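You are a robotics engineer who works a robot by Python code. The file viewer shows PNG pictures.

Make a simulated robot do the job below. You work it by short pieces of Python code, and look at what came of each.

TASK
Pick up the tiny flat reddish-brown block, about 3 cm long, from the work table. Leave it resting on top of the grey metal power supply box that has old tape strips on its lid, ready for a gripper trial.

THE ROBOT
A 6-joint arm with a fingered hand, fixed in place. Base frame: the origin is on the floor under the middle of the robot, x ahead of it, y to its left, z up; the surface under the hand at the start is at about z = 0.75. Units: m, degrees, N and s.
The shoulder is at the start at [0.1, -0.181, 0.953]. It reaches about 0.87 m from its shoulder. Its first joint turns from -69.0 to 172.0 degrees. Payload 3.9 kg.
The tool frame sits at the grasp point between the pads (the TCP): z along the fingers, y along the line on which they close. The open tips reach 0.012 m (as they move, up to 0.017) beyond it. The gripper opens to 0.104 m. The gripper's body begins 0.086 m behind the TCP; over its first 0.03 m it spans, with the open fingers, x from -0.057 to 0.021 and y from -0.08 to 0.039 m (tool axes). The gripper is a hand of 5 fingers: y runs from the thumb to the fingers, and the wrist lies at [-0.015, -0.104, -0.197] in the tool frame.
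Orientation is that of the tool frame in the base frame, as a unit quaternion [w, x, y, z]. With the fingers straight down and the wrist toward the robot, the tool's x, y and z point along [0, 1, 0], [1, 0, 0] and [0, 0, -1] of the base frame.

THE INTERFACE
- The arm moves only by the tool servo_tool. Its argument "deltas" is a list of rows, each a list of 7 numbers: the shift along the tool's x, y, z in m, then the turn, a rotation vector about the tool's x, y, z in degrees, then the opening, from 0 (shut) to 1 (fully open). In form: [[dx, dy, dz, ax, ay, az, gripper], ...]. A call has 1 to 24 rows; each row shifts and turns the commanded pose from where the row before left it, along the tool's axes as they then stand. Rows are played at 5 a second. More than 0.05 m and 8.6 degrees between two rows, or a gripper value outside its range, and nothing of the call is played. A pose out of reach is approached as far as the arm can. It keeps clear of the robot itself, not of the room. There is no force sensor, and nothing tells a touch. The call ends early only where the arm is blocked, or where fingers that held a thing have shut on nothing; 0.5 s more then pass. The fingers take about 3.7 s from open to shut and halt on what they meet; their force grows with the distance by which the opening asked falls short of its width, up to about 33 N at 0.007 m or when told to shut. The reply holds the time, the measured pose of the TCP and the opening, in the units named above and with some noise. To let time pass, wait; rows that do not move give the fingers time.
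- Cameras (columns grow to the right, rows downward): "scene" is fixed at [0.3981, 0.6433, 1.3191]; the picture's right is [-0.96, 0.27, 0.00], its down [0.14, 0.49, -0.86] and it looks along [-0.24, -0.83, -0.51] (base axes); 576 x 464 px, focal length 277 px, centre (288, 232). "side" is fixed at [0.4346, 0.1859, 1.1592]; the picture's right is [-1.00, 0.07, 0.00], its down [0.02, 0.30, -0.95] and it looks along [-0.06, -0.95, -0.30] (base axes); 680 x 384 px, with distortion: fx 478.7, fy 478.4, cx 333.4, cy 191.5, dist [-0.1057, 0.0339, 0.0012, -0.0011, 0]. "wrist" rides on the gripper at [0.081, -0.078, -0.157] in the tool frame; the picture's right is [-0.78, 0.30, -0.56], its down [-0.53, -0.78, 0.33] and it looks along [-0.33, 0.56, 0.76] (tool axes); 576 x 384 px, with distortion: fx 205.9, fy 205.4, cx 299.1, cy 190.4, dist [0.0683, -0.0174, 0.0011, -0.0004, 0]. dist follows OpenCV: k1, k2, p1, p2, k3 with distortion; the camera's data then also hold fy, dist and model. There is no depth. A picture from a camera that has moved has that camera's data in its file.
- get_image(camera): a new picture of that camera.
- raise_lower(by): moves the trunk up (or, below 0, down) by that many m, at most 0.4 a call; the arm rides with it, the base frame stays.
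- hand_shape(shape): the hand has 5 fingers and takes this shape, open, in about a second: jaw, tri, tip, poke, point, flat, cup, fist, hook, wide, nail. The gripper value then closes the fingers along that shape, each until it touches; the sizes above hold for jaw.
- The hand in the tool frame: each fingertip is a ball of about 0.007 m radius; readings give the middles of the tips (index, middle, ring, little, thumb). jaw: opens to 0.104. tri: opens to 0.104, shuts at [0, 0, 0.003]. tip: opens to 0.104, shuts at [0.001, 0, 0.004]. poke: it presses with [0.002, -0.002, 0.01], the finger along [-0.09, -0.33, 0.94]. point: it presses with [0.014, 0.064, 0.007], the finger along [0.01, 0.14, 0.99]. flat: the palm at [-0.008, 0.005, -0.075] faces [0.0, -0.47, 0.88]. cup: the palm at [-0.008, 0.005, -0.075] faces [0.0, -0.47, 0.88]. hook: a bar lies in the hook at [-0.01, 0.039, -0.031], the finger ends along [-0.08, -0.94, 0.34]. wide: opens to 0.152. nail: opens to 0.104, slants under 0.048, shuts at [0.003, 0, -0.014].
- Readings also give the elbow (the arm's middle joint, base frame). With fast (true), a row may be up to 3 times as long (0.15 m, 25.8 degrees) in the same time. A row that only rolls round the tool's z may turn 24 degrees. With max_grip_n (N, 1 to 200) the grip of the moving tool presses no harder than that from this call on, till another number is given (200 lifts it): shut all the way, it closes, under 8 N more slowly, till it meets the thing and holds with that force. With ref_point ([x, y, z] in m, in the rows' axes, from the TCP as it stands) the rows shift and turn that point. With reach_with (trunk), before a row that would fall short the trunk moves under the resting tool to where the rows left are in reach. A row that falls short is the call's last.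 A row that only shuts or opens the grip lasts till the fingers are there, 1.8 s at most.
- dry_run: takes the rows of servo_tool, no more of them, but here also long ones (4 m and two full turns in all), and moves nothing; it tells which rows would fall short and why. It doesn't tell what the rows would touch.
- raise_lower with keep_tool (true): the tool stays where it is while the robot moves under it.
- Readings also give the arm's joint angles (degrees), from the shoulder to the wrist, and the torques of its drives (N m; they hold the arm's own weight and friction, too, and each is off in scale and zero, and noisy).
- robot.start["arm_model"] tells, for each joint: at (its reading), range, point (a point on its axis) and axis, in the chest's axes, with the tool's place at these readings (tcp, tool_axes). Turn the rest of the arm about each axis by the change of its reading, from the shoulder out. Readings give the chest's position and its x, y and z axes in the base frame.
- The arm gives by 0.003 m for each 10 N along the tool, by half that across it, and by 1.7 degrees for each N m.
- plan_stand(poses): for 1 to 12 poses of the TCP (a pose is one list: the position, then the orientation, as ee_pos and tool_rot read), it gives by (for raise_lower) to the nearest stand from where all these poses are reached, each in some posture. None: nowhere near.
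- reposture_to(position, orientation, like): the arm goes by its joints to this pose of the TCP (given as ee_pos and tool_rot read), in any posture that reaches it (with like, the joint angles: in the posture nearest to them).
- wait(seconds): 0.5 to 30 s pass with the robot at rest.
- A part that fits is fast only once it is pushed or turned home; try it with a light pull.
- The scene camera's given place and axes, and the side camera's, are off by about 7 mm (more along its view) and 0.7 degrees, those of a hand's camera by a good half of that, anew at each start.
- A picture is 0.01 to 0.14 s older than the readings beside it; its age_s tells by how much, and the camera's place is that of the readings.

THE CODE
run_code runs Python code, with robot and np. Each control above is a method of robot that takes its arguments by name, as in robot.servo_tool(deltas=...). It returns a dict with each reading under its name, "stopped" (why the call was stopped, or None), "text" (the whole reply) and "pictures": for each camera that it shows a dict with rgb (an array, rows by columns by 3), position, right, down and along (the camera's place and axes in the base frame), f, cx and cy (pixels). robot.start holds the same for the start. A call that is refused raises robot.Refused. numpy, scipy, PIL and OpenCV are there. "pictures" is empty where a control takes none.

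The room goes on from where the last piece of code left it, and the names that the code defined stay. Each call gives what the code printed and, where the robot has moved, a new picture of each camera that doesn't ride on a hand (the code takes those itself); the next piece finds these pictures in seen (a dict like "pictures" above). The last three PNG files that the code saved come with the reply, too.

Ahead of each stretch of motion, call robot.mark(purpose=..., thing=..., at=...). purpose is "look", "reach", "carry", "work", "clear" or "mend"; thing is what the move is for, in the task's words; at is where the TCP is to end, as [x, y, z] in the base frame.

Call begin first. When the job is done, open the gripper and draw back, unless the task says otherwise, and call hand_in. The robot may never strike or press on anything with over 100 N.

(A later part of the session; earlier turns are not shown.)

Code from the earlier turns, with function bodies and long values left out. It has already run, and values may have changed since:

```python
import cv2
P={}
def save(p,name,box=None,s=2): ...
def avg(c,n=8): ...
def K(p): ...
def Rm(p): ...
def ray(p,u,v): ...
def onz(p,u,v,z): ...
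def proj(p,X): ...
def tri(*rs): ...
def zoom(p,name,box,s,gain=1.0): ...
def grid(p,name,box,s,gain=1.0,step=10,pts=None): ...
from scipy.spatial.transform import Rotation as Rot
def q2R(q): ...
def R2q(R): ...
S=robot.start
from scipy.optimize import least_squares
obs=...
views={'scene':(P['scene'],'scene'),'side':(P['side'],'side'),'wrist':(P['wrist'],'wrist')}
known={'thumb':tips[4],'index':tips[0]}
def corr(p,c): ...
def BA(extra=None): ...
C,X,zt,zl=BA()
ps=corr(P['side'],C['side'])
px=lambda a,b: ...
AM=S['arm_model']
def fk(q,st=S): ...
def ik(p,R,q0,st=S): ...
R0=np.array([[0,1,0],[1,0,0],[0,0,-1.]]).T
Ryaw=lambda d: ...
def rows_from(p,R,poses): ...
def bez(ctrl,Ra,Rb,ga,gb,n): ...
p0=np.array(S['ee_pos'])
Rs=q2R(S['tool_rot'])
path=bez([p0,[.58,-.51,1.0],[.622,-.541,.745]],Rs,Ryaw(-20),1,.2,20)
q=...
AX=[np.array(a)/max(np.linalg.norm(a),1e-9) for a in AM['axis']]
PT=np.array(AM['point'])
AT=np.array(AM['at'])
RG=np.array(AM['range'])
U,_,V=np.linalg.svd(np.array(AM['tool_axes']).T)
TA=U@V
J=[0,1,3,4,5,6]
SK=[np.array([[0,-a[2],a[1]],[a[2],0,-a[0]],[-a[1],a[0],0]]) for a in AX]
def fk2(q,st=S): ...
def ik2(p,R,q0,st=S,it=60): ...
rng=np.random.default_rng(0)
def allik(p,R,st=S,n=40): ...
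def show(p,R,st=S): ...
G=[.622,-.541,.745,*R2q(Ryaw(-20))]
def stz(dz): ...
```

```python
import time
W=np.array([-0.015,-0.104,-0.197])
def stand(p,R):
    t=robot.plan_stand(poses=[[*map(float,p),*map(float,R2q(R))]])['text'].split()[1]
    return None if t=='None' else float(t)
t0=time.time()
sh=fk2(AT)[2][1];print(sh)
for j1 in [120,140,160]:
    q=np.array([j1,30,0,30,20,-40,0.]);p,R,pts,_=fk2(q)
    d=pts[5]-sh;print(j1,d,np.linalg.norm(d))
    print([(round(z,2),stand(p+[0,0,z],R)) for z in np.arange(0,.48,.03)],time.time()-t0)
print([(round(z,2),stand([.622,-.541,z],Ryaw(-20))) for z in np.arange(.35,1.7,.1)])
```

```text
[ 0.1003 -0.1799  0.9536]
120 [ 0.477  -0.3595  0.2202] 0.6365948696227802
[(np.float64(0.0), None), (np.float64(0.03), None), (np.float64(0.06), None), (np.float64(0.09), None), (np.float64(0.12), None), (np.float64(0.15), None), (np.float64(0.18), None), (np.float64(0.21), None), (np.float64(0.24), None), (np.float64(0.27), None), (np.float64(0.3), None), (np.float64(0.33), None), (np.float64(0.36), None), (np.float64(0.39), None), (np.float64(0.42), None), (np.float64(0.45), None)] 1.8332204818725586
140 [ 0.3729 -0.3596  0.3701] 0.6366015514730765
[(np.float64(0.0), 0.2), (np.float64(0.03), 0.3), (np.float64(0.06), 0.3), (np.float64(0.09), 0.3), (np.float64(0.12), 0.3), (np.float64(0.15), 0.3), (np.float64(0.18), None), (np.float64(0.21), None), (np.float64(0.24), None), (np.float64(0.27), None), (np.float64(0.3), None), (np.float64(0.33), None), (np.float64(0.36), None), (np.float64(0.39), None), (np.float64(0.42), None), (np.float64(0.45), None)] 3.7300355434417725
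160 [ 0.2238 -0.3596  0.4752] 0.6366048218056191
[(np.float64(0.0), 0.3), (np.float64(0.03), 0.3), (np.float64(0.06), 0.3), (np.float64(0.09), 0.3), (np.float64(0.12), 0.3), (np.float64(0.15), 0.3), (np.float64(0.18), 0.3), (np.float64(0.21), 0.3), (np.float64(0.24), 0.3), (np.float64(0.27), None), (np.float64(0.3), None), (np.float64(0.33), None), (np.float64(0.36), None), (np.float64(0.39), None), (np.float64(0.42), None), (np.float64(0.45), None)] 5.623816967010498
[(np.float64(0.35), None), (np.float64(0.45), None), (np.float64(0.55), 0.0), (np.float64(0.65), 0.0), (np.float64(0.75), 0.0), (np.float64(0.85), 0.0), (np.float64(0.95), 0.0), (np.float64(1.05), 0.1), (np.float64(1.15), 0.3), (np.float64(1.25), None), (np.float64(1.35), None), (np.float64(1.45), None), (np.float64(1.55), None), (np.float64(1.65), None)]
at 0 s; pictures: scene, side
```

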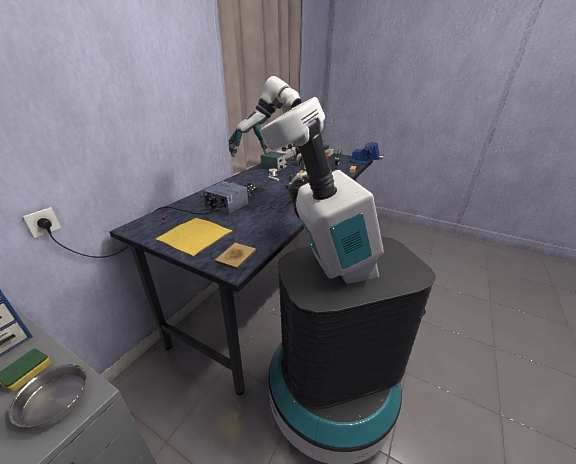

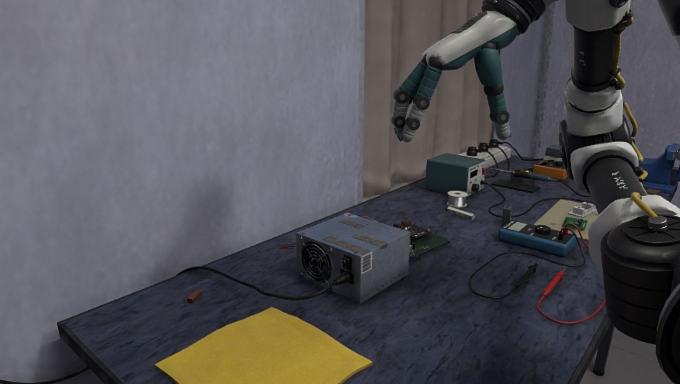

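```python
def stx(dz,sx,pitch):
    R=Rot.from_euler('y',pitch,degrees=True).as_matrix()
    return {'chest axes':R.T,'chest position':np.array([sx,-.18,.9536+dz])-R@PT[1]}
def sing(q,st=S):
    a,b,pts,ax=fk2(q,st);Jm=np.r_[np.cross(ax[J],a-pts[J]).T,.3*ax[J].T]
    return np.linalg.svd(Jm)[1][-1]*np.sign(np.linalg.det(Jm))
print('start',sing(AT))
qg=np.array([48,40,0,70,30,-65,10.])
for dz,sx,pi in [(.12,.06,10),(.12,.02,0),(.17,.05,6),(.17,.02,0),(.3,.02,0),(.3,.04,0)]:
    st=stx(dz,sx,pi)
    q,e,s=ik2(np.array(G[:3]),Ryaw(-20),qg,st);print(dz,sx,'grasp',q.round(0),round(e,4),round(s,3),fk2(q,st)[2][3])
    for y in [-20,-50,-80,-100]:
        q2,e,s=ik2(np.array([.37,-.60,.85]),Ryaw(y),q,st);print('    place',y,q2.round(0),round(e,4),round(s,3),fk2(q2,st)[2][3])
```

```text
start 0.016464371079258102
0.12 0.06 grasp [ 48.  35.   0.  65.  25. -69.   5.] 0.0 -0.083 [ 0.2506 -0.3702  0.8789]
    place -20 [ 11.  75.   0. 129.  74. -75.  40.] 0.316 0.018 [ 0.0907 -0.5007  0.9922]
    place -50 [  19.   67.    0.  131.   64. -110.   77.] 0.2536 0.009 [ 0.109  -0.4862  0.9542]
    place -80 [  3.  88.   0. 124.  65. -95. 112.] 0.1763 -0.019 [ 0.0881 -0.5108  1.061 ]
    place -100 [  16.   67.    0.  113.   41. -115.  110.] 0.0678 0.014 [ 0.1031 -0.4842  0.947 ]
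0.12 0.02 grasp [ 50.  30.   0.  47.  19. -64.  -1.] 0.0 -0.058 [ 0.2596 -0.3464  0.9146]
    place -20 [-13.  97.   0. 118.  77. -49.  43.] 0.2247 -0.02 [ 0.0568 -0.5088  1.1048]
    place -50 [ -4.  88.   0. 121.  64. -81.  76.] 0.1867 -0.026 [ 0.0483 -0.5107  1.0585]
    place -80 [   3.   69.    0.  111.   39. -106.   92.] 0.0606 0.021 [ 0.0565 -0.4903  0.9606]
    place -100 [  13.   61.    0.  101.   25. -115.   95.] 0.0114 -0.032 [ 0.085  -0.471   0.9271]
0.17 0.05 grasp [ 46.  32.   0.  54.  23. -61.   2.] 0.0 -0.071 [ 0.2529 -0.3546  0.9268]
    place -20 [-23. 100.   0. 125.  80. -32.  40.] 0.3349 -0.013 [ 0.1034 -0.5059  1.1603]
    place -50 [-19.  95.   0. 127.  65. -64.  86.] 0.2535 -0.014 [ 0.0881 -0.5098  1.1372]
    place -80 [  -6.   73.    0.  117.   44. -100.  106.] 0.1188 0.029 [ 0.0586 -0.4976  1.0265]
    place -100 [  -3.   77.    0.  109.   44. -103.  116.] 0.0319 -0.029 [ 0.0674 -0.5031  1.0481]
0.17 0.02 grasp [ 51.  28.   0.  37.  19. -55.  -3.] 0.0 -0.043 [ 0.2646 -0.3383  0.9639]
    place -20 [-14.  90.   0. 116.  74. -49.  37.] 0.2377 -0.032 [ 0.0488 -0.511   1.1185]
    place -50 [-17.  78.   0. 117.  52. -74.  77.] 0.1965 0.039 [ 0.0284 -0.5037  1.0492]
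    place -80 [   6.   57.    0.  104.   26. -106.   83.] 0.0344 0.001 [ 0.0686 -0.459   0.9499]
    place -100 [   9.   57.    0.   99.   21. -112.   96.] 0.0 -0.041 [ 0.0769 -0.4597  0.9535]
0.3 0.02 grasp [ 59.  24.   0.   2.  21. -28. -13.] 0.043 -0.021 [ 0.2957 -0.3129  1.1242]
    place -20 [-44.  94.   0. 106.  50. -24.  58.] 0.1469 -0.017 [ 0.0555 -0.5104  1.2488]
    place -50 [  89.   36.    0.   25.  164. -110. -110.] 1.1971 0.022 [ 0.2868 -0.376   1.282 ]
    place -80 [ 26.  60.   0.  72. 164. 112. 172.] 0.4416 0.075 [ 0.12   -0.466   1.1172]
    place -100 [170.  47.   0.   2.  46.  92. 172.] 0.8274 -0.029 [ 0.0289 -0.4232  1.4799]
0.3 0.04 grasp [ 58.  25.   0.   2.  24. -28. -16.] 0.0267 -0.02 [ 0.3116 -0.3191  1.122 ]
    place -20 [-19.  76.   0. 117.  53. -66.  45.] 0.2142 0.032 [ 0.0416 -0.5011  1.1681]
    place -50 [ 121.   53.    0.   14.  164. -115.  -87.] 1.2111 0.02 [ 0.1944 -0.4438  1.384 ]
    place -80 [ 23.  62.   0.  74. 164. 115. 172.] 0.4582 0.071 [ 0.128  -0.4739  1.126 ]
    place -100 [170.  53.   0.   2.  24. 115. 172.] 0.8243 -0.024 [ 0.0449 -0.4425  1.4573]
at 0 s; pictures: none, as the robot has not moved
```

```python
stI={'chest axes':np.eye(3),'chest position':np.zeros(3)}
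print('q4\\q2',list(range(0,141,15)))
for q4 in range(15,145,15):
    s=''
    for q2 in range(0,141,15):
        w=fk2([40,q2,0,q4,0,0,0],stI)[2][5]-PT[1]
        s+=' (%.2f,%.2f)'%(np.hypot(w[0],w[2]),w[1]-.18)
    print(q4,s)
T_=np.array([[*(lambda w:(np.hypot(w[0],w[2]),w[1]-.18))(fk2([40,a,0,b,c,0,0],stI)[2][5]-PT[1]),a,b,c] for a in range(-20,147,3) for b in range(3,144,3) for c in range(-160,161,20)])
for c in [-140,-100,-60,-20,0,20,40,60,100,140]:
    print(c,[(round(y,2),float(T_[(abs(T_[:,1]-y)<.005)&(T_[:,4]==c),0].min(initial=9).round(3))) for y in [-.4,-.45,-.48,-.5,-.52,-.55,-.58,-.6,-.65]])
```

```text
q4\q2 [0, 15, 30, 45, 60, 75, 90, 105, 120, 135]
15  (0.64,-0.24) (0.60,-0.40) (0.52,-0.55) (0.41,-0.67) (0.27,-0.76) (0.13,-0.81) (0.10,-0.81) (0.24,-0.77) (0.38,-0.69) (0.50,-0.58)
30  (0.63,-0.24) (0.59,-0.40) (0.52,-0.54) (0.42,-0.65) (0.29,-0.74) (0.18,-0.78) (0.17,-0.79) (0.27,-0.75) (0.39,-0.67) (0.50,-0.56)
45  (0.61,-0.24) (0.58,-0.39) (0.51,-0.52) (0.42,-0.63) (0.32,-0.70) (0.24,-0.74) (0.23,-0.75) (0.31,-0.71) (0.41,-0.64) (0.50,-0.54)
60  (0.58,-0.24) (0.55,-0.37) (0.49,-0.49) (0.42,-0.58) (0.34,-0.65) (0.29,-0.69) (0.29,-0.69) (0.34,-0.65) (0.42,-0.59) (0.49,-0.49)
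75  (0.54,-0.24) (0.51,-0.35) (0.47,-0.45) (0.41,-0.53) (0.36,-0.59) (0.32,-0.62) (0.32,-0.62) (0.36,-0.59) (0.42,-0.53) (0.47,-0.44)
90  (0.49,-0.24) (0.47,-0.33) (0.44,-0.41) (0.39,-0.48) (0.36,-0.52) (0.33,-0.54) (0.34,-0.54) (0.37,-0.51) (0.41,-0.46) (0.45,-0.39)
105  (0.43,-0.24) (0.42,-0.31) (0.39,-0.37) (0.36,-0.42) (0.34,-0.45) (0.33,-0.47) (0.34,-0.46) (0.36,-0.43) (0.38,-0.39) (0.41,-0.33)
120  (0.37,-0.24) (0.36,-0.29) (0.34,-0.34) (0.32,-0.37) (0.31,-0.39) (0.31,-0.39) (0.31,-0.38) (0.33,-0.36) (0.35,-0.33) (0.36,-0.28)
135  (0.30,-0.24) (0.29,-0.28) (0.28,-0.30) (0.27,-0.32) (0.27,-0.33) (0.27,-0.33) (0.27,-0.32) (0.28,-0.30) (0.29,-0.27) (0.30,-0.23)
-140 [(-0.4, 0.31), (-0.45, 0.331), (-0.48, 0.337), (-0.5, 0.333), (-0.52, 0.333), (-0.55, 0.331), (-0.58, 0.326), (-0.6, 0.322), (-0.65, 0.3)]
-100 [(-0.4, 0.315), (-0.45, 0.328), (-0.48, 0.333), (-0.5, 0.335), (-0.52, 0.338), (-0.55, 0.337), (-0.58, 0.328), (-0.6, 0.323), (-0.65, 0.301)]
-60 [(-0.4, 0.311), (-0.45, 0.331), (-0.48, 0.338), (-0.5, 0.334), (-0.52, 0.334), (-0.55, 0.332), (-0.58, 0.326), (-0.6, 0.322), (-0.65, 0.303)]
-20 [(-0.4, 0.311), (-0.45, 0.325), (-0.48, 0.331), (-0.5, 0.338), (-0.52, 0.333), (-0.55, 0.332), (-0.58, 0.327), (-0.6, 0.321), (-0.65, 0.304)]
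0 [(-0.4, 0.316), (-0.45, 0.328), (-0.48, 0.333), (-0.5, 0.334), (-0.52, 0.34), (-0.55, 0.333), (-0.58, 0.329), (-0.6, 0.324), (-0.65, 0.303)]
20 [(-0.4, 0.312), (-0.45, 0.332), (-0.48, 0.34), (-0.5, 0.337), (-0.52, 0.338), (-0.55, 0.336), (-0.58, 0.33), (-0.6, 0.326), (-0.65, 0.306)]
40 [(-0.4, 0.325), (-0.45, 0.335), (-0.48, 0.342), (-0.5, 0.341), (-0.52, 0.341), (-0.55, 0.339), (-0.58, 0.334), (-0.6, 0.33), (-0.65, 0.313)]
60 [(-0.4, 0.324), (-0.45, 0.338), (-0.48, 0.343), (-0.5, 0.344), (-0.52, 0.351), (-0.55, 0.343), (-0.58, 0.337), (-0.6, 0.337), (-0.65, 0.311)]
100 [(-0.4, 0.33), (-0.45, 0.341), (-0.48, 0.348), (-0.5, 0.347), (-0.52, 0.347), (-0.55, 0.344), (-0.58, 0.338), (-0.6, 0.333), (-0.65, 0.316)]
140 [(-0.4, 0.325), (-0.45, 0.335), (-0.48, 0.342), (-0.5, 0.341), (-0.52, 0.341), (-0.55, 0.339), (-0.58, 0.333), (-0.6, 0.329), (-0.65, 0.311)]
at 0 s; pictures: none, as the robot has not moved
```

```python
lidc=(X['pFR']+X['pFL']+X['pBL']+X['pBR'])/4
e1=X['pFL']-X['pFR'];e2=X['pFR']-X['pBR'];L1,L2=np.linalg.norm(e1),np.linalg.norm(e2);e1/=L1;e2/=L2
print(lidc,L1,L2)
def dbox(p):
    d=p-lidc;return np.linalg.norm(np.maximum([abs(d@e1)-L1/2,abs(d@e2)-L2/2,d[2]],0))
def clr(q,st=S):
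    p,R,pts,ax=fk2(q,st)
    w5=pts[4]+ax[4]*((pts[5]-pts[4])@ax[4])
    seg=lambda a,b:min(dbox(a+(b-a)*t) for t in np.linspace(0,1,15))
    return 'tcp',p.round(3),'elbow',pts[3].round(3),'box: elbow %.3f fore %.3f'%(dbox(pts[3]),seg(pts[3],w5)),'sing %.3f'%sing(q,st)
Rx=lambda d:Rot.from_euler('x',d,degrees=True).as_matrix()
for p,t in [([.55,-.50,.96],10),([.58,-.51,.97],10),([.59,-.52,.95],5),([.57,-.49,1.0],12)]:
    q,e,s=ik2(np.array(p),Ryaw(-20)@Rx(t),[69,57,0,101,51,-109,17]);print(p,t,q.round(0),round(e,4),*clr(q))
pm=np.array([.58,-.51,.97]);Rmid=Ryaw(-20)@Rx(10)
qm,e,s=ik2(pm,Rmid,[69,57,0,101,51,-109,17])
for t in np.linspace(0,1,9): print(*clr(AT+(qm-AT)*t))
grid(P['side'],'a.png',(480,0,680,300),4,1.5,step=50,pts=proj(ps,fk2(AT)[2]))
```

```text
[ 0.3493 -0.6052  0.8358] 0.1496068120949722 0.13857069615431686
[0.55, -0.5, 0.96] 10 [  94.   38.    0.   82.   22. -115.    4.] 0.0975 tcp [ 0.597 -0.513  0.992] elbow [ 0.357 -0.386  0.909] box: elbow 0.139 fore 0.139 sing -0.076
[0.58, -0.51, 0.97] 10 [ 101.   34.    0.   69.   13. -115.   -3.] 0.0547 tcp [ 0.607 -0.521  0.984] elbow [ 0.375 -0.366  0.937] box: elbow 0.173 fore 0.173 sing -0.076
[0.59, -0.52, 0.95] 5 [  94.   38.    0.   75.   20. -115.    1.] 0.0207 tcp [ 0.6   -0.524  0.955] elbow [ 0.36  -0.381  0.906] box: elbow 0.141 fore 0.141 sing -0.075
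[0.57, -0.49, 1.0] 12 [ 107.   31.    0.   67.    8. -115.   -4.] 0.0875 tcp [ 0.612 -0.509  1.025] elbow [ 0.386 -0.35   0.965] box: elbow 0.204 fore 0.204 sing -0.079
tcp [ 0.256 -0.355  1.062] elbow [-0.012 -0.486  1.016] box: elbow 0.336 fore 0.336 sing 0.016
tcp [ 0.301 -0.4    1.104] elbow [ 0.039 -0.503  1.001] box: elbow 0.283 fore 0.283 sing 0.010
tcp [ 0.345 -0.447  1.132] elbow [ 0.093 -0.511  0.986] box: elbow 0.234 fore 0.234 sing -0.000
tcp [ 0.39  -0.493  1.142] elbow [ 0.147 -0.508  0.973] box: elbow 0.193 fore 0.193 sing -0.013
tcp [ 0.438 -0.531  1.134] elbow [ 0.2   -0.497  0.962] box: elbow 0.165 fore 0.165 sing -0.027
tcp [ 0.487 -0.556  1.108] elbow [ 0.251 -0.476  0.952] box: elbow 0.145 fore 0.145 sing -0.041
tcp [ 0.534 -0.563  1.07 ] elbow [ 0.298 -0.447  0.945] box: elbow 0.132 fore 0.132 sing -0.054
tcp [ 0.575 -0.551  1.026] elbow [ 0.34 -0.41  0.94] box: elbow 0.140 fore 0.140 sing -0.066
tcp [ 0.607 -0.521  0.984] elbow [ 0.375 -0.366  0.937] box: elbow 0.173 fore 0.173 sing -0.076
at 0 s; pictures: a.png
```

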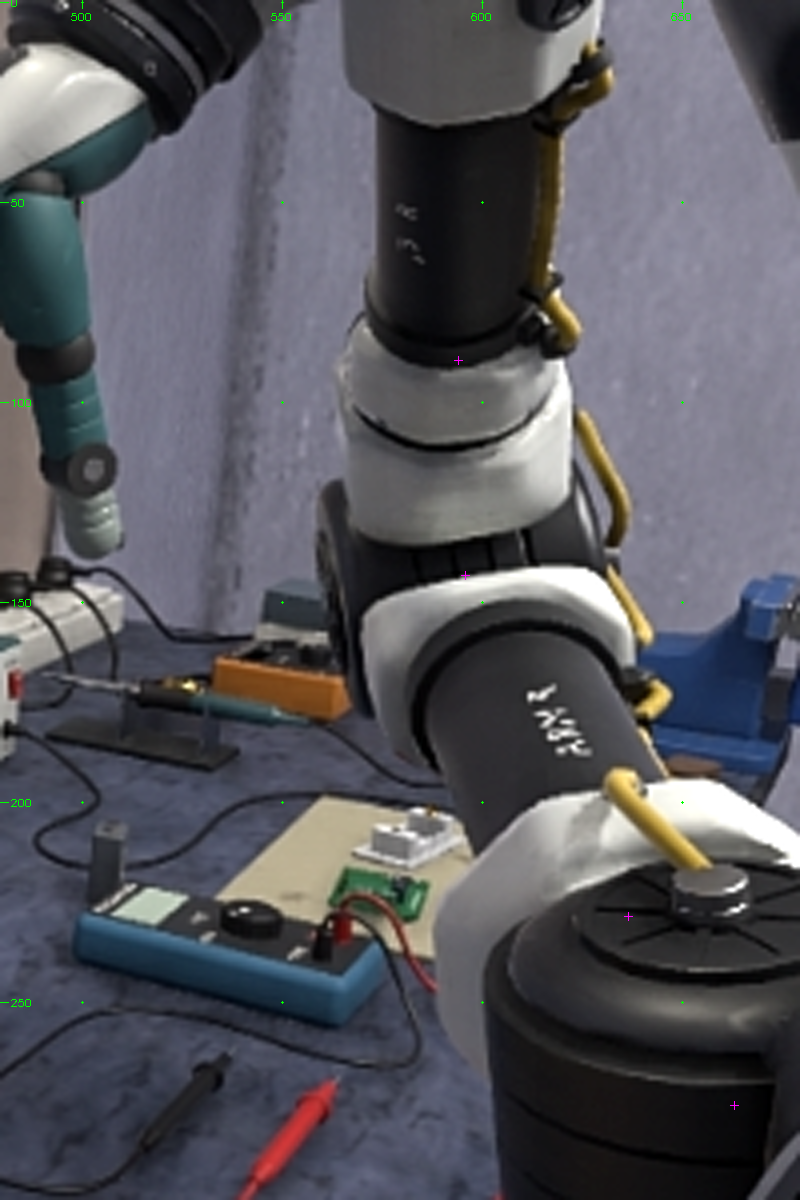

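```python
for p,t in [([.57,-.50,.96],-10),([.58,-.51,.97],-12),([.585,-.515,.95],-8),([.575,-.50,.98],-14)]:
    q,e,s=ik2(np.array(p),Ryaw(-20)@Rx(t),[69,57,0,101,51,-109,17]);print(p,t,q.round(0),round(e,4),*clr(q))
pm=np.array([.58,-.505,.97]);Rmid=Ryaw(-20)@Rx(-10)
qm,e,s=ik2(pm,Rmid,[69,57,0,101,51,-109,17]);print(qm,e)
for t in np.linspace(0,1,9): print(*clr(AT+(qm-AT)*t))
for dz,sx,pi in [(.06,.06,10),(.12,.06,10),(.12,.02,0),(.14,.0,0)]:
    st=stx(dz,sx,pi)
    q,e,s=ik2(pm,Rmid,qm,st);print(dz,sx,q.round(0),round(e,4),*clr(q,st))
    q,e,s=ik2(np.array(G[:3]),Ryaw(-20),q,st);print('   grasp',q.round(0),round(e,4),*clr(q,st))
```

```text
[0.57, -0.5, 0.96] -10 [  76.   51.    0.  102.   38. -110.   19.] 0.0 tcp [ 0.57 -0.5   0.96] elbow [ 0.291 -0.435  0.859] box: elbow 0.092 fore 0.092 sing -0.055
[0.58, -0.51, 0.97] -12 [  78.   49.    0.   99.   35. -108.   16.] 0.0 tcp [ 0.58 -0.51  0.97] elbow [ 0.299 -0.43   0.864] box: elbow 0.092 fore 0.092 sing -0.060
[0.585, -0.515, 0.95] -8 [  79.   47.    0.   95.   34. -109.   14.] 0.0 tcp [ 0.585 -0.515  0.95 ] elbow [ 0.307 -0.423  0.862] box: elbow 0.093 fore 0.093 sing -0.064
[0.575, -0.5, 0.98] -14 [  78.   50.    0.  103.   36. -108.   18.] 0.0 tcp [ 0.575 -0.5    0.98 ] elbow [ 0.296 -0.433  0.864] box: elbow 0.091 fore 0.091 sing -0.056
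[  80.5734   46.711     0.       97.7691   33.0665 -111.0765   14.4781] 1.1246538561918273e-07
tcp [ 0.256 -0.355  1.062] elbow [-0.012 -0.486  1.016] box: elbow 0.336 fore 0.336 sing 0.016
tcp [ 0.3   -0.384  1.083] elbow [ 0.033 -0.501  1.006] box: elbow 0.292 fore 0.292 sing 0.010
tcp [ 0.344 -0.412  1.097] elbow [ 0.079 -0.509  0.993] box: elbow 0.248 fore 0.248 sing 0.002
tcp [ 0.389 -0.44   1.102] elbow [ 0.124 -0.511  0.977] box: elbow 0.208 fore 0.208 sing -0.006
tcp [ 0.433 -0.464  1.096] elbow [ 0.168 -0.505  0.958] box: elbow 0.173 fore 0.173 sing -0.016
tcp [ 0.476 -0.485  1.079] elbow [ 0.209 -0.493  0.937] box: elbow 0.144 fore 0.144 sing -0.026
tcp [ 0.515 -0.5    1.052] elbow [ 0.248 -0.475  0.914] box: elbow 0.119 fore 0.119 sing -0.037
tcp [ 0.551 -0.507  1.014] elbow [ 0.282 -0.451  0.89 ] box: elbow 0.100 fore 0.100 sing -0.049
tcp [ 0.58  -0.505  0.97 ] elbow [ 0.312 -0.421  0.867] box: elbow 0.095 fore 0.095 sing -0.063
0.06 0.06 [  63.   43.    0.   94.   29. -101.   14.] 0.0 tcp [ 0.58  -0.505  0.97 ] elbow [ 0.27  -0.408  0.894] box: elbow 0.136 fore 0.136 sing -0.074
   grasp [ 52.  37.   0.  69.  25. -78.   6.] 0.0 tcp [ 0.622 -0.541  0.745] elbow [ 0.259 -0.379  0.837] box: elbow 0.153 fore 0.103 sing -0.084
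0.12 0.06 [ 51.  47.   0.  98.  33. -93.  20.] 0.0 tcp [ 0.58  -0.505  0.97 ] elbow [ 0.229 -0.424  0.924] box: elbow 0.165 fore 0.165 sing -0.070
   grasp [ 48.  35.   0.  65.  25. -69.   5.] 0.0 tcp [ 0.622 -0.541  0.745] elbow [ 0.251 -0.37   0.879] box: elbow 0.170 fore 0.119 sing -0.083
0.12 0.02 [ 50.  38.   0.  87.  24. -92.  12.] 0.0 tcp [ 0.58  -0.505  0.97 ] elbow [ 0.237 -0.386  0.929] box: elbow 0.186 fore 0.185 sing -0.090
   grasp [ 50.  30.   0.  47.  19. -64.  -1.] 0.0 tcp [ 0.622 -0.541  0.745] elbow [ 0.26  -0.346  0.915] box: elbow 0.196 fore 0.144 sing -0.058
0.14 0.0 [ 51.  35.   0.  82.  21. -88.  10.] 0.0 tcp [ 0.58  -0.505  0.97 ] elbow [ 0.227 -0.372  0.946] box: elbow 0.209 fore 0.206 sing -0.095
   grasp [ 60.  27.   0.  26.  16. -53.  -5.] 0.0 tcp [ 0.622 -0.541  0.745] elbow [ 0.271 -0.332  0.975] box: elbow 0.234 fore 0.174 sing -0.023
at 0 s; pictures: none, as the robot has not moved
```

```python
for p,t in [([.60,-.49,.96],-9),([.615,-.505,.95],-8),([.615,-.51,.93],-5),([.61,-.50,.97],-11)]:
    q,e,s=ik2(np.array(p),Ryaw(-20)@Rx(t),[69,57,0,101,51,-109,17]);print(p,t,q.round(0),round(e,4),*clr(q), min(dbox(fk2(AT+(q-AT)*u)[2][3]) for u in np.linspace(0,1,30)))
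```

```text
[0.6, -0.49, 0.96] -9 [  82.   41.    0.   95.   27. -112.   12.] 0.0 tcp [ 0.6  -0.49  0.96] elbow [ 0.335 -0.396  0.862] box: elbow 0.111 fore 0.111 sing -0.073 0.09610990925098568
[0.615, -0.505, 0.95] -8 [  84.   40.    0.   89.   25. -108.    9.] 0.0 tcp [ 0.615 -0.505  0.95 ] elbow [ 0.341 -0.392  0.866] box: elbow 0.116 fore 0.116 sing -0.078 0.09796278978812892
[0.615, -0.51, 0.93] -5 [  83.   40.    0.   87.   25. -108.    8.] 0.0 tcp [ 0.615 -0.51   0.93 ] elbow [ 0.338 -0.393  0.862] box: elbow 0.114 fore 0.114 sing -0.078 0.09658170683366797
[0.61, -0.5, 0.97] -11 [  84.   40.    0.   92.   25. -109.   10.] 0.0 tcp [ 0.61 -0.5   0.97] elbow [ 0.34  -0.394  0.869] box: elbow 0.114 fore 0.114 sing -0.077 0.09877618414726091
at 0 s; pictures: none, as the robot has not moved
```

```python
TH='tiny flat reddish-brown block'
robot.mark(purpose='reach',thing=TH,at=[.623,-.538,.755])
r=robot.raise_lower(by=.10);print(r['text'])
q=np.array(r['joint angles']);print(*clr(q,r))
qg,e,s=ik2(np.array(G[:3]),Ryaw(-20),[48,35,0,65,25,-69,5],r);print('grasp',qg.round(0),round(e,4),*clr(qg,r))
pm=np.array([.615,-.535,.86]);qm,e,s=ik2(pm,Ryaw(-20),qg,r);print(qm,e)
for t in np.linspace(0,1,9): print(*clr(q+(qm-q)*t,r))
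```

```text
time_s: 2.0
ee_pos: [0.2115, -0.3614, 1.1936]
tool_rot: [0.046, 0.707, 0.705, 0.044]
finger_gap: 0.1037
shape: jaw
fingertips: [[0.0065, 0.0583, 0.003], [-0.0115, 0.0588, 0.004], [-0.0281, 0.0595, -0.0001], [-0.0433, 0.0574, -0.0191], [0.0002, -0.0596, 0.0017]]
joint angles: [94.8, 104.7, 0.0, 132.6, 127.3, -110.0, 43.6]
joint torques: [-1.09, 1.0, 0.15, -4.32, -0.99, 0.55, 0.02]
elbow: [-0.0219, -0.5019, 1.1074]
trunk travel left (down, up): [-0.187, 0.27]
chest position: [0.0209, -0.0036, 1.0793]
chest axes: [[0.9818, 0.0008, -0.1897], [-0.0001, 1.0, 0.0036], [0.1897, -0.0036, 0.9818]]
the hand was carried 0.045 m aside
tcp [ 0.209 -0.356  1.196] elbow [-0.022 -0.501  1.111] box: elbow 0.398 fore 0.398 sing 0.005
grasp [ 49.  35.   0.  65.  24. -70.   5.] 0.0 tcp [ 0.622 -0.541  0.745] elbow [ 0.251 -0.37   0.878] box: elbow 0.170 fore 0.119 sing -0.083
[ 56.4323  37.999    0.      74.2225  25.5995 -85.8144   7.1982] 3.0419382927395953e-06
tcp [ 0.209 -0.356  1.196] elbow [-0.022 -0.501  1.111] box: elbow 0.398 fore 0.398 sing 0.005
tcp [ 0.269 -0.381  1.229] elbow [ 0.028 -0.51   1.109] box: elbow 0.362 fore 0.362 sing -0.002
tcp [ 0.334 -0.411  1.245] elbow [ 0.078 -0.512  1.098] box: elbow 0.325 fore 0.325 sing -0.010
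tcp [ 0.401 -0.445  1.239] elbow [ 0.125 -0.507  1.08 ] box: elbow 0.289 fore 0.289 sing -0.020
tcp [ 0.468 -0.48   1.208] elbow [ 0.167 -0.495  1.055] box: elbow 0.255 fore 0.255 sing -0.032
tcp [ 0.529 -0.51   1.15 ] elbow [ 0.204 -0.476  1.023] box: elbow 0.222 fore 0.222 sing -0.046
tcp [ 0.577 -0.532  1.068] elbow [ 0.233 -0.451  0.988] box: elbow 0.192 fore 0.192 sing -0.061
tcp [ 0.607 -0.541  0.968] elbow [ 0.254 -0.421  0.95 ] box: elbow 0.169 fore 0.169 sing -0.075
tcp [ 0.615 -0.535  0.86 ] elbow [ 0.266 -0.385  0.911] box: elbow 0.162 fore 0.150 sing -0.085
at 2 s; pictures: scene, side
```

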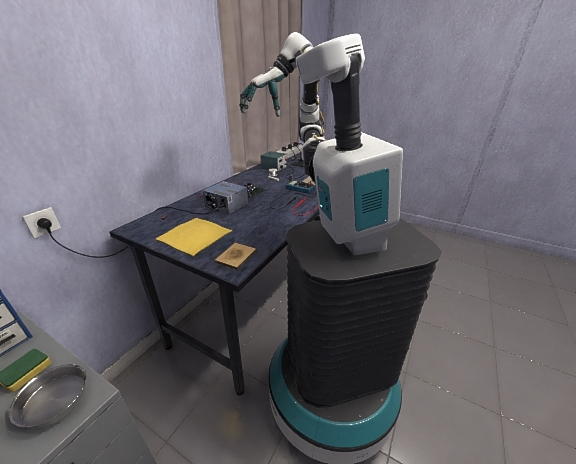

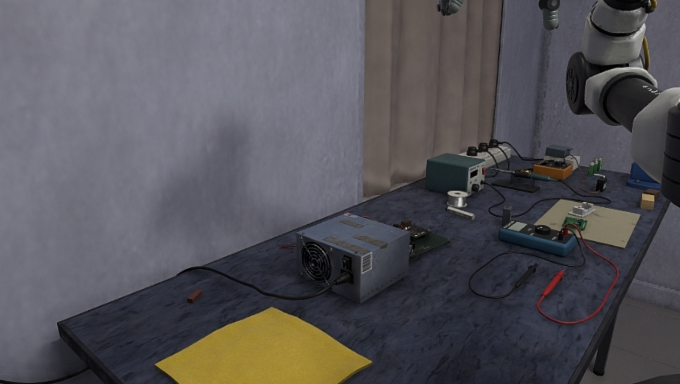

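```python
w1=avg('wrist');s1=avg('side')
zoom(s1,'c.png',(560,130,680,230),8,1.6)
robot.mark(purpose='reach',thing=TH,at=[.623,-.538,.755])
r=robot.hand_shape(shape='nail');print(r['fingertips'])
pm=np.array([.608,-.528,.88]);qm,e,s=ik2(pm,Ryaw(-20),qg,r)
r=robot.reposture_to(position=pm.tolist(),orientation=[float(v) for v in R2q(Ryaw(-20))],like=qm.tolist());print(r['text'])
w2=avg('wrist');s2=avg('side');r2=r
save(w2,'a.png',None,2);save(w1,'b.png',None,2)
```

```text
[[-0.0006, 0.0587, 0.0021], [-0.0088, -0.0031, -0.0433], [-0.0256, -0.0073, -0.05], [-0.0375, -0.0088, -0.0557], [0.0002, -0.0596, 0.0017]]
time_s: 6.7
ee_pos: [0.6087, -0.5278, 0.8799]
tool_rot: [0.001, 0.82, 0.573, 0.002]
finger_gap: 0.0981
shape: nail
fingertips: [[-0.0006, 0.0587, 0.0021], [-0.009, -0.0027, -0.0469], [-0.0256, -0.0069, -0.0547], [-0.0357, -0.0087, -0.0622], [0.0001, -0.0599, 0.0014]]
joint angles: [56.0, 39.2, 0.0, 80.1, 26.7, -90.2, 9.8]
joint torques: [11.71, 6.85, 0.14, 5.92, -0.91, 0.52, 0.07]
elbow: [0.2594, -0.3897, 0.9113]
trunk travel left (down, up): [-0.187, 0.27]
chest position: [0.0242, -0.0042, 1.079]
chest axes: [[0.9812, 0.0007, -0.1931], [0.0, 1.0, 0.0037], [0.1931, -0.0037, 0.9812]]
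at 7 s; pictures: scene, side, c.png, a.png, b.png
```

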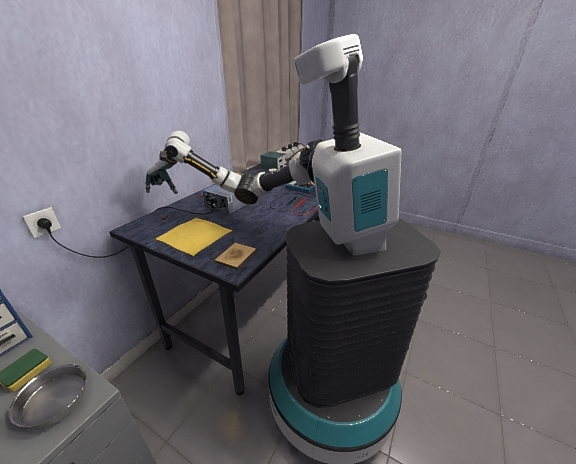

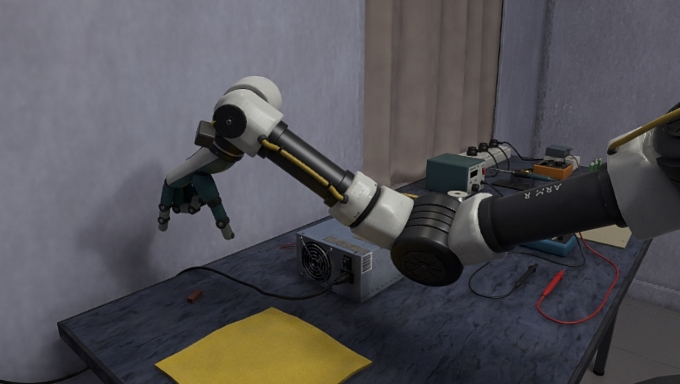

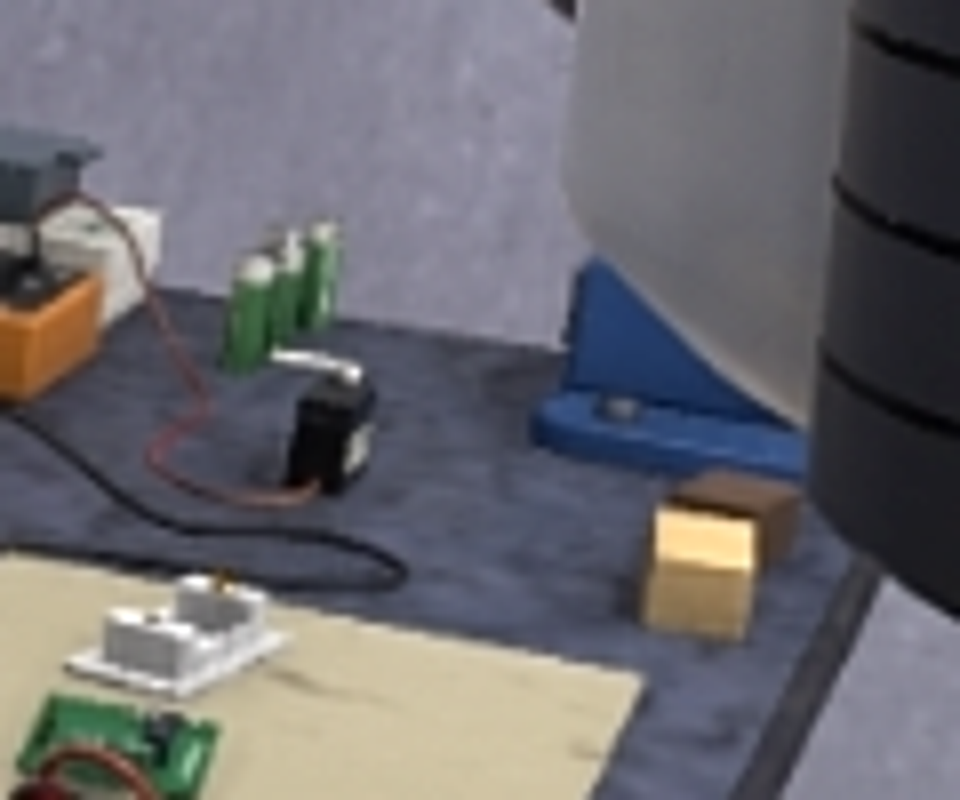

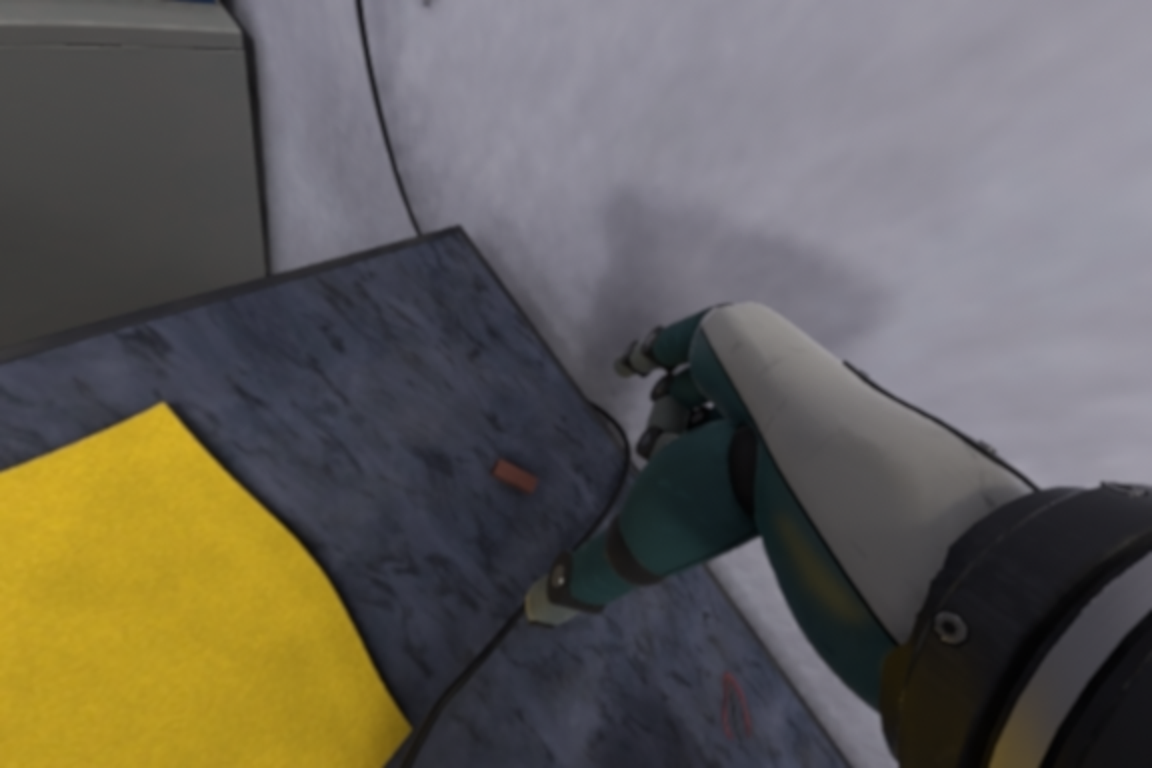

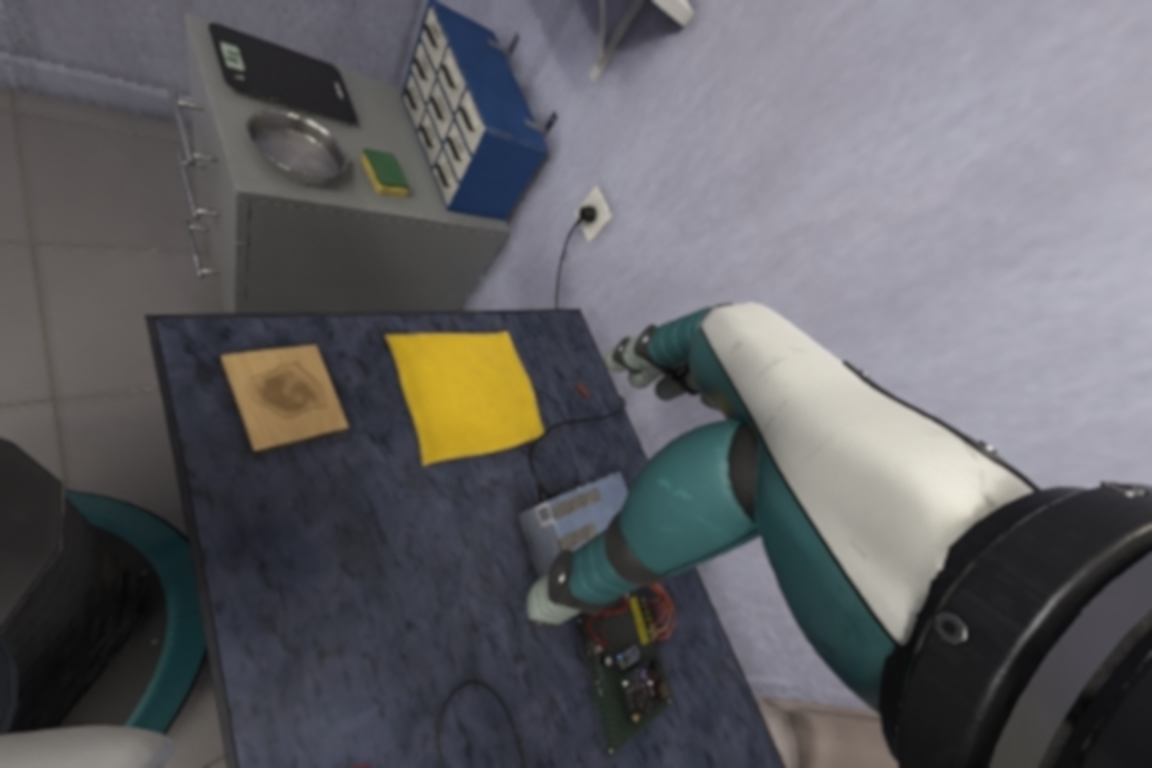

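```python
def tipsw(r): return np.array(r['ee_pos'])+np.array(r['fingertips'])@q2R(r['tool_rot']).T
def corners(b):
    x,y,z,yaw,L,Wd,H=b;a=np.radians(yaw);u=np.array([np.cos(a),np.sin(a),0]);v=np.array([-u[1],u[0],0])
    return np.array([np.array([x,y,z])+i*L/2*u+j*Wd/2*v+[0,0,k*H] for k in (0,1) for i,j in [(1,1),(1,-1),(-1,-1),(-1,1)]])
B=[.6232,-.5378,.7504,70,.032,.0105,.0085]
t2=tipsw(r2)
grid(w2,'a.png',(230,215,290,260),18,1.8,pts=proj(corr(w2,C['wrist']),corners(B)))
grid(s2,'b.png',(145,200,245,260),12,1.8,pts=proj(ps,t2[[0,4]]))
grid(w2,'c.png',(60,100,340,384),4,1.5,step=20,pts=proj(corr(w2,C['wrist']),np.array([*t2[[0,4]],X['tw'],X['cl'],X['cf']])))
```

```text
at 7 s; pictures: a.png, b.png, c.png
```

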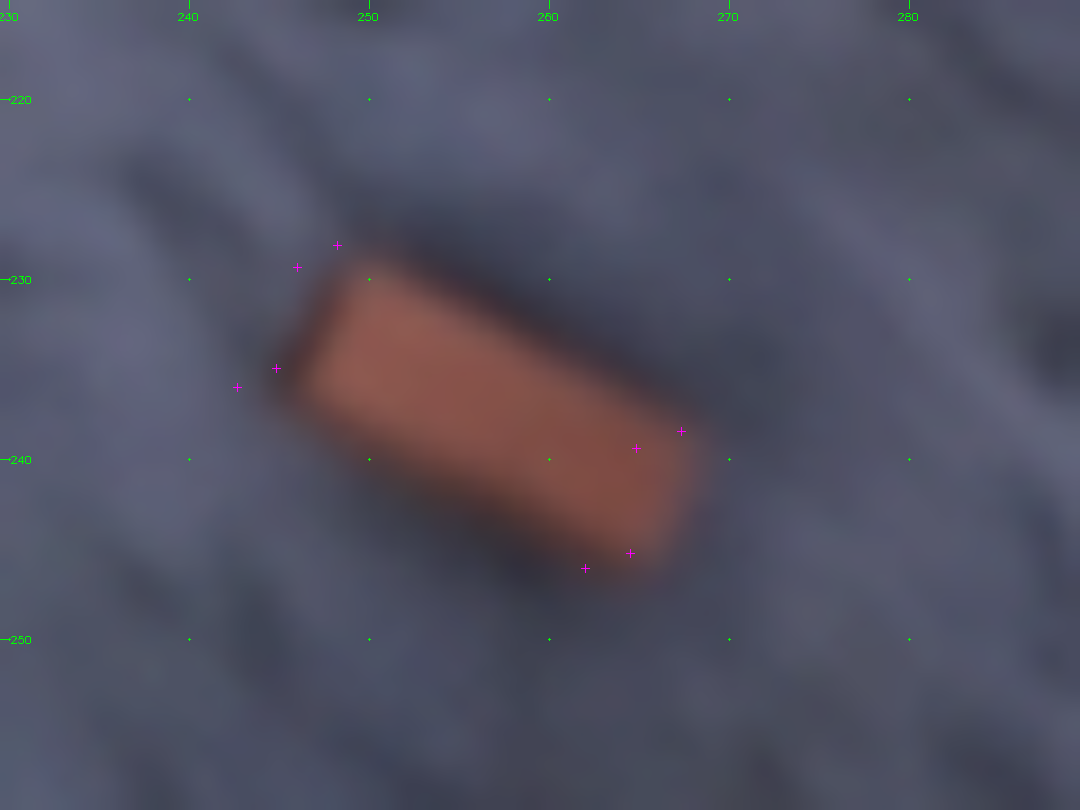

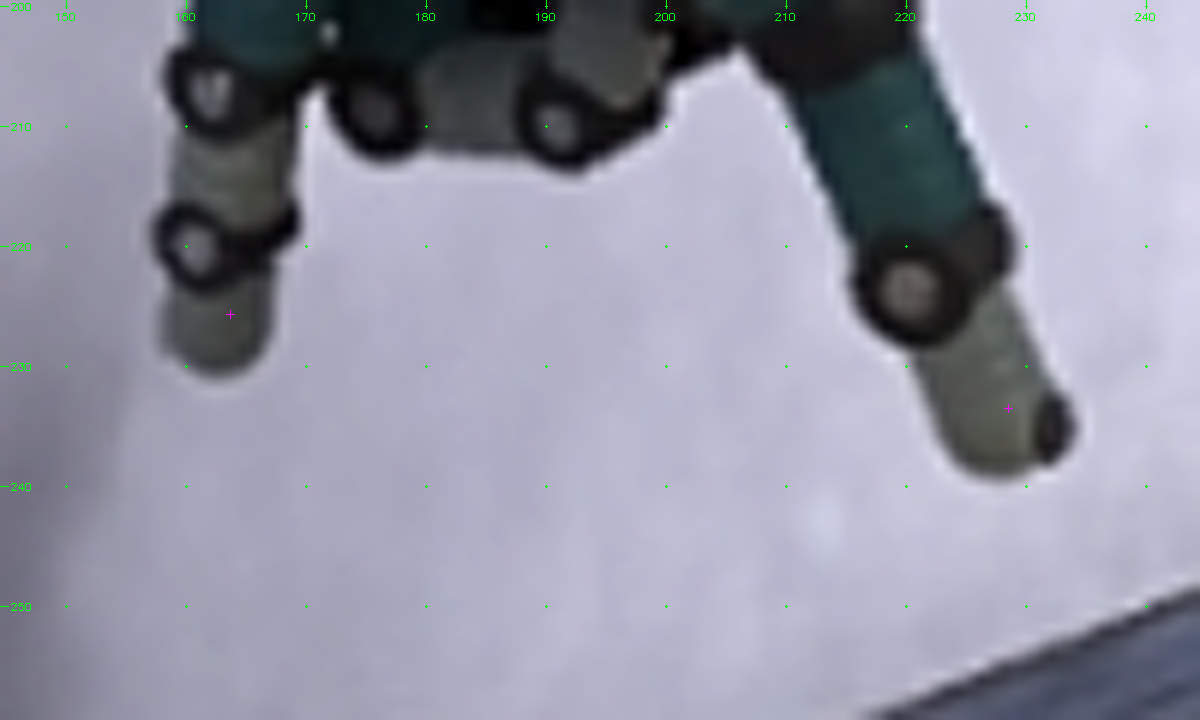

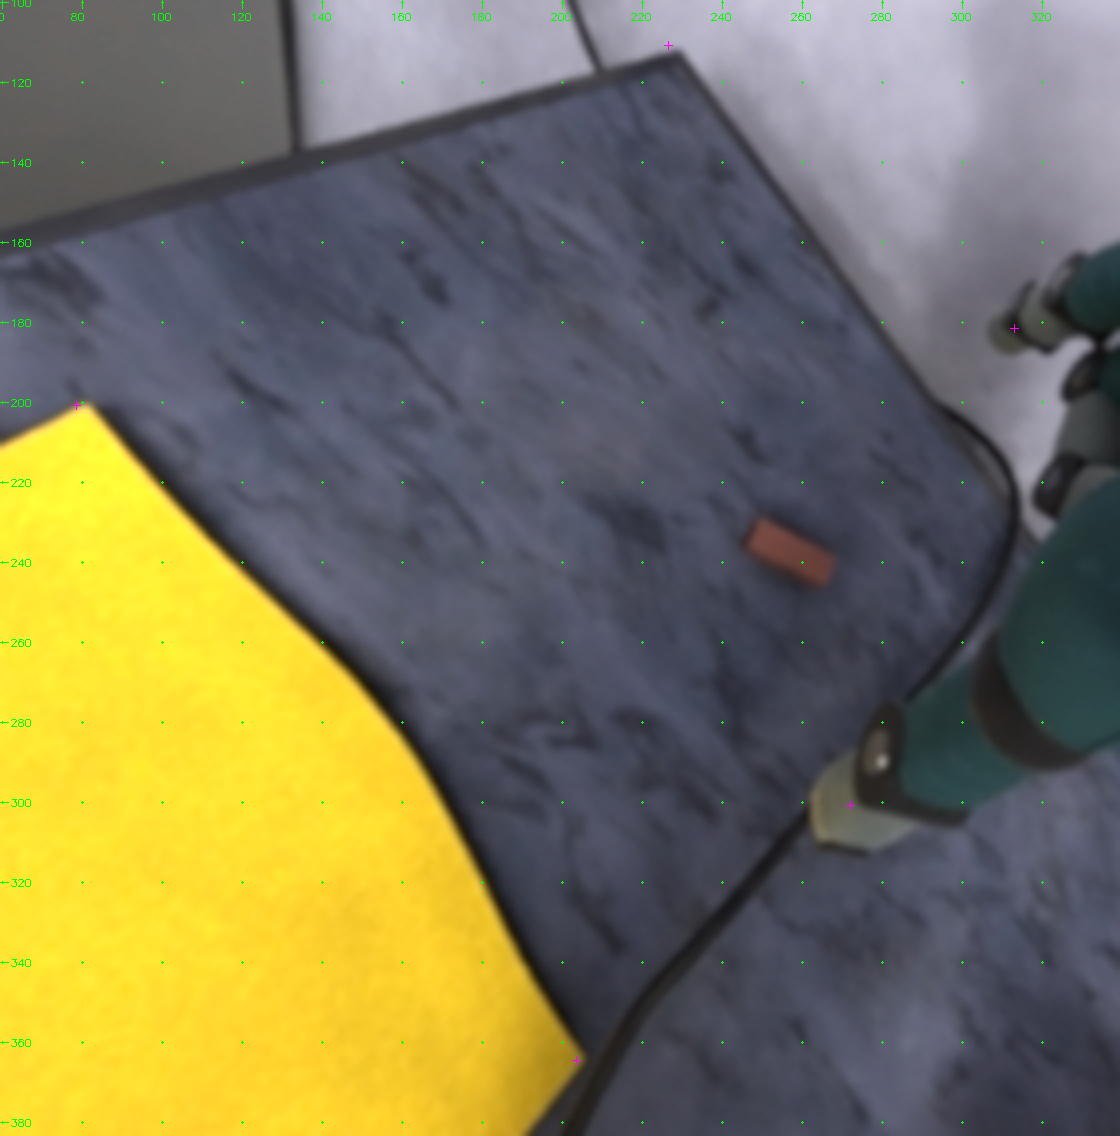

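```python
views['w2']=(w2,'wrist');views['w1']=(w1,'wrist')
known['i2']=t2[0];known['t2']=t2[4]
obs['w2']=dict(tw=(230,112),cl=(81.5,199.8),cf=(206,364),blk=(256.7,237.8),i2=(311.8,182.3),t2=(270.5,300.5))
obs['w1']=dict(tr=(72.5,157.2),tw=(289.8,154.2),cn=(192.3,166.3),cl=(254,165.3),cf=(272.3,217),cr=(211,232.5),blk=(290.8,194.8),bn=(110.3,176.8),bl=(158.2,172),bf=(174.2,213.7),br=(126.3,225.3))
obs['side'].update(i2=(162.7,226.6),t2=(227.8,234.5))
C,X,zt,zl=BA()
ps=corr(P['side'],C['side'])
bx=X['blk']
pw=corr(w2,C['wrist'])
cs=[onz(pw,*q,zt+.008) for q in [(249.6,228.6),(246.3,235.8),(266,246),(269.2,239.2)]];print(cs)
d=cs[0]+cs[1]-cs[2]-cs[3];print(np.degrees(np.arctan2(d[1],d[0])),np.linalg.norm(d)/2,np.linalg.norm(cs[0]-cs[1]))
```

```text
cost 19.127812752395762 169 zt 0.7505227504830029 0.0013742146398885127 zl 0.836052867577967 0.0014328274026804671
scene [-0.0003 -0.0012 -0.0019] [-0.3   0.13 -0.27]
side [-0.0021  0.0003  0.003 ] [0.2  0.09 0.4 ]
wrist [-0.0002 -0.0015  0.0018] [-0.1  -0.01  0.19]
bf [ 0.3488 -0.2447  0.76  ] [0.0013 0.0014 0.0018]
bl [ 0.4288 -0.1537  0.76  ] [0.0016 0.0015 0.0018]
blk [ 0.6229 -0.5409  0.7546] [0.0009 0.0013 0.0016]
bn [ 0.3606 -0.0931  0.7599] [0.0015 0.0016 0.0018]
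br [ 0.28   -0.1845  0.7599] [0.0012 0.0014 0.0018]
cf [ 0.4906 -0.4997  0.754 ] [0.0008 0.0011 0.0014]
cl [ 0.6406 -0.3585  0.7546] [0.0009 0.0011 0.0014]
cn [ 0.5003 -0.2051  0.753 ] [0.0017 0.0016 0.002 ]
cr [ 0.3499 -0.3481  0.7527] [0.001  0.0015 0.0015]
pBL [ 0.3501 -0.7094  0.8362] [0.0012 0.0025 0.0015]
pBR [ 0.2466 -0.6005  0.8359] [0.001  0.0019 0.0014]
pFL [ 0.4505 -0.6137  0.8359] [0.0011 0.0028 0.0015]
pFR [ 0.3471 -0.505   0.8362] [0.001  0.0019 0.0014]
qBR [ 0.2464 -0.6004  0.7504] [0.0012 0.0021 0.0015]
qFR [ 0.3474 -0.5051  0.7509] [0.001  0.0018 0.0015]
tr [ 0.3682 -0.0149  0.75  ] [0.0015 0.0018 0.0016]
tw [ 0.8274 -0.4759  0.7498] [0.0015 0.0014 0.0016]
[array([ 0.6332, -0.5277,  0.7585]), array([ 0.6227, -0.5242,  0.7585]), array([ 0.6117, -0.5546,  0.7585]), array([ 0.6217, -0.5589,  0.7585])]
69.96482206265414 0.032756277065531386 0.011011036229442408
at 7 s; pictures: none, as the robot has not moved
```

```python
B=[.6226,-.541,.7505,70,.032,.011,.008]
cmd=[pm.copy(),Ryaw(-20),1.0]
def go(poses,**kw):
    global cmd,r
    r=robot.servo_tool(deltas=rows_from(cmd[0],cmd[1],poses),**kw)
    cmd=[np.array(poses[-1][0]),poses[-1][1],poses[-1][2]]
    print(r['text']);return r
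robot.mark(purpose='reach',thing=TH,at=[.6226,-.541,.752])
go(bez([cmd[0],[.622,-.541,.83],[.622,-.541,.78]],cmd[1],Ryaw(-20),1,.21,14))
r3=r;w3=avg('wrist');s3=avg('side');t3=tipsw(r3);print(t3)
grid(w3,'a.png',(250,180,350,270),10,1.8,pts=proj(corr(w3,C['wrist']),np.r_[corners(B),t3[[0,4]]]))
grid(s3,'b.png',(160,240,240,315),12,1.8,pts=proj(ps,np.r_[corners(B),t3[[0,4]]]))
```

```text
time_s: 10.0
ee_pos: [0.6215, -0.5407, 0.7792]
tool_rot: [0.001, 0.82, 0.573, 0.002]
finger_gap: 0.0222
shape: nail
fingertips: [[0.0035, 0.017, -0.0142], [-0.0088, -0.004, -0.0476], [-0.0252, -0.007, -0.0553], [-0.0365, -0.0086, -0.0625], [0.0017, -0.0185, -0.0154]]
joint angles: [50.1, 36.5, 0.0, 70.3, 25.2, -75.4, 7.3]
joint torques: [11.68, 7.67, 0.06, 6.04, -1.04, 0.65, 0.02]
elbow: [0.253, -0.3786, 0.8811]
joints allow a turn about the tool's z of: [80.0, -50.0]
trunk travel left (down, up): [-0.187, 0.27]
chest position: [0.0242, -0.0043, 1.079]
chest axes: [[0.9812, 0.0007, -0.1931], [0.0, 1.0, 0.0038], [0.1931, -0.0037, 0.9812]]
[[ 0.6386 -0.5433  0.7935]
 [ 0.6145 -0.5476  0.8268]
 [ 0.606  -0.562   0.8344]
 [ 0.6006 -0.5721  0.8416]
 [ 0.6046 -0.5328  0.7945]]
at 10 s; pictures: scene, side, a.png, b.png
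```

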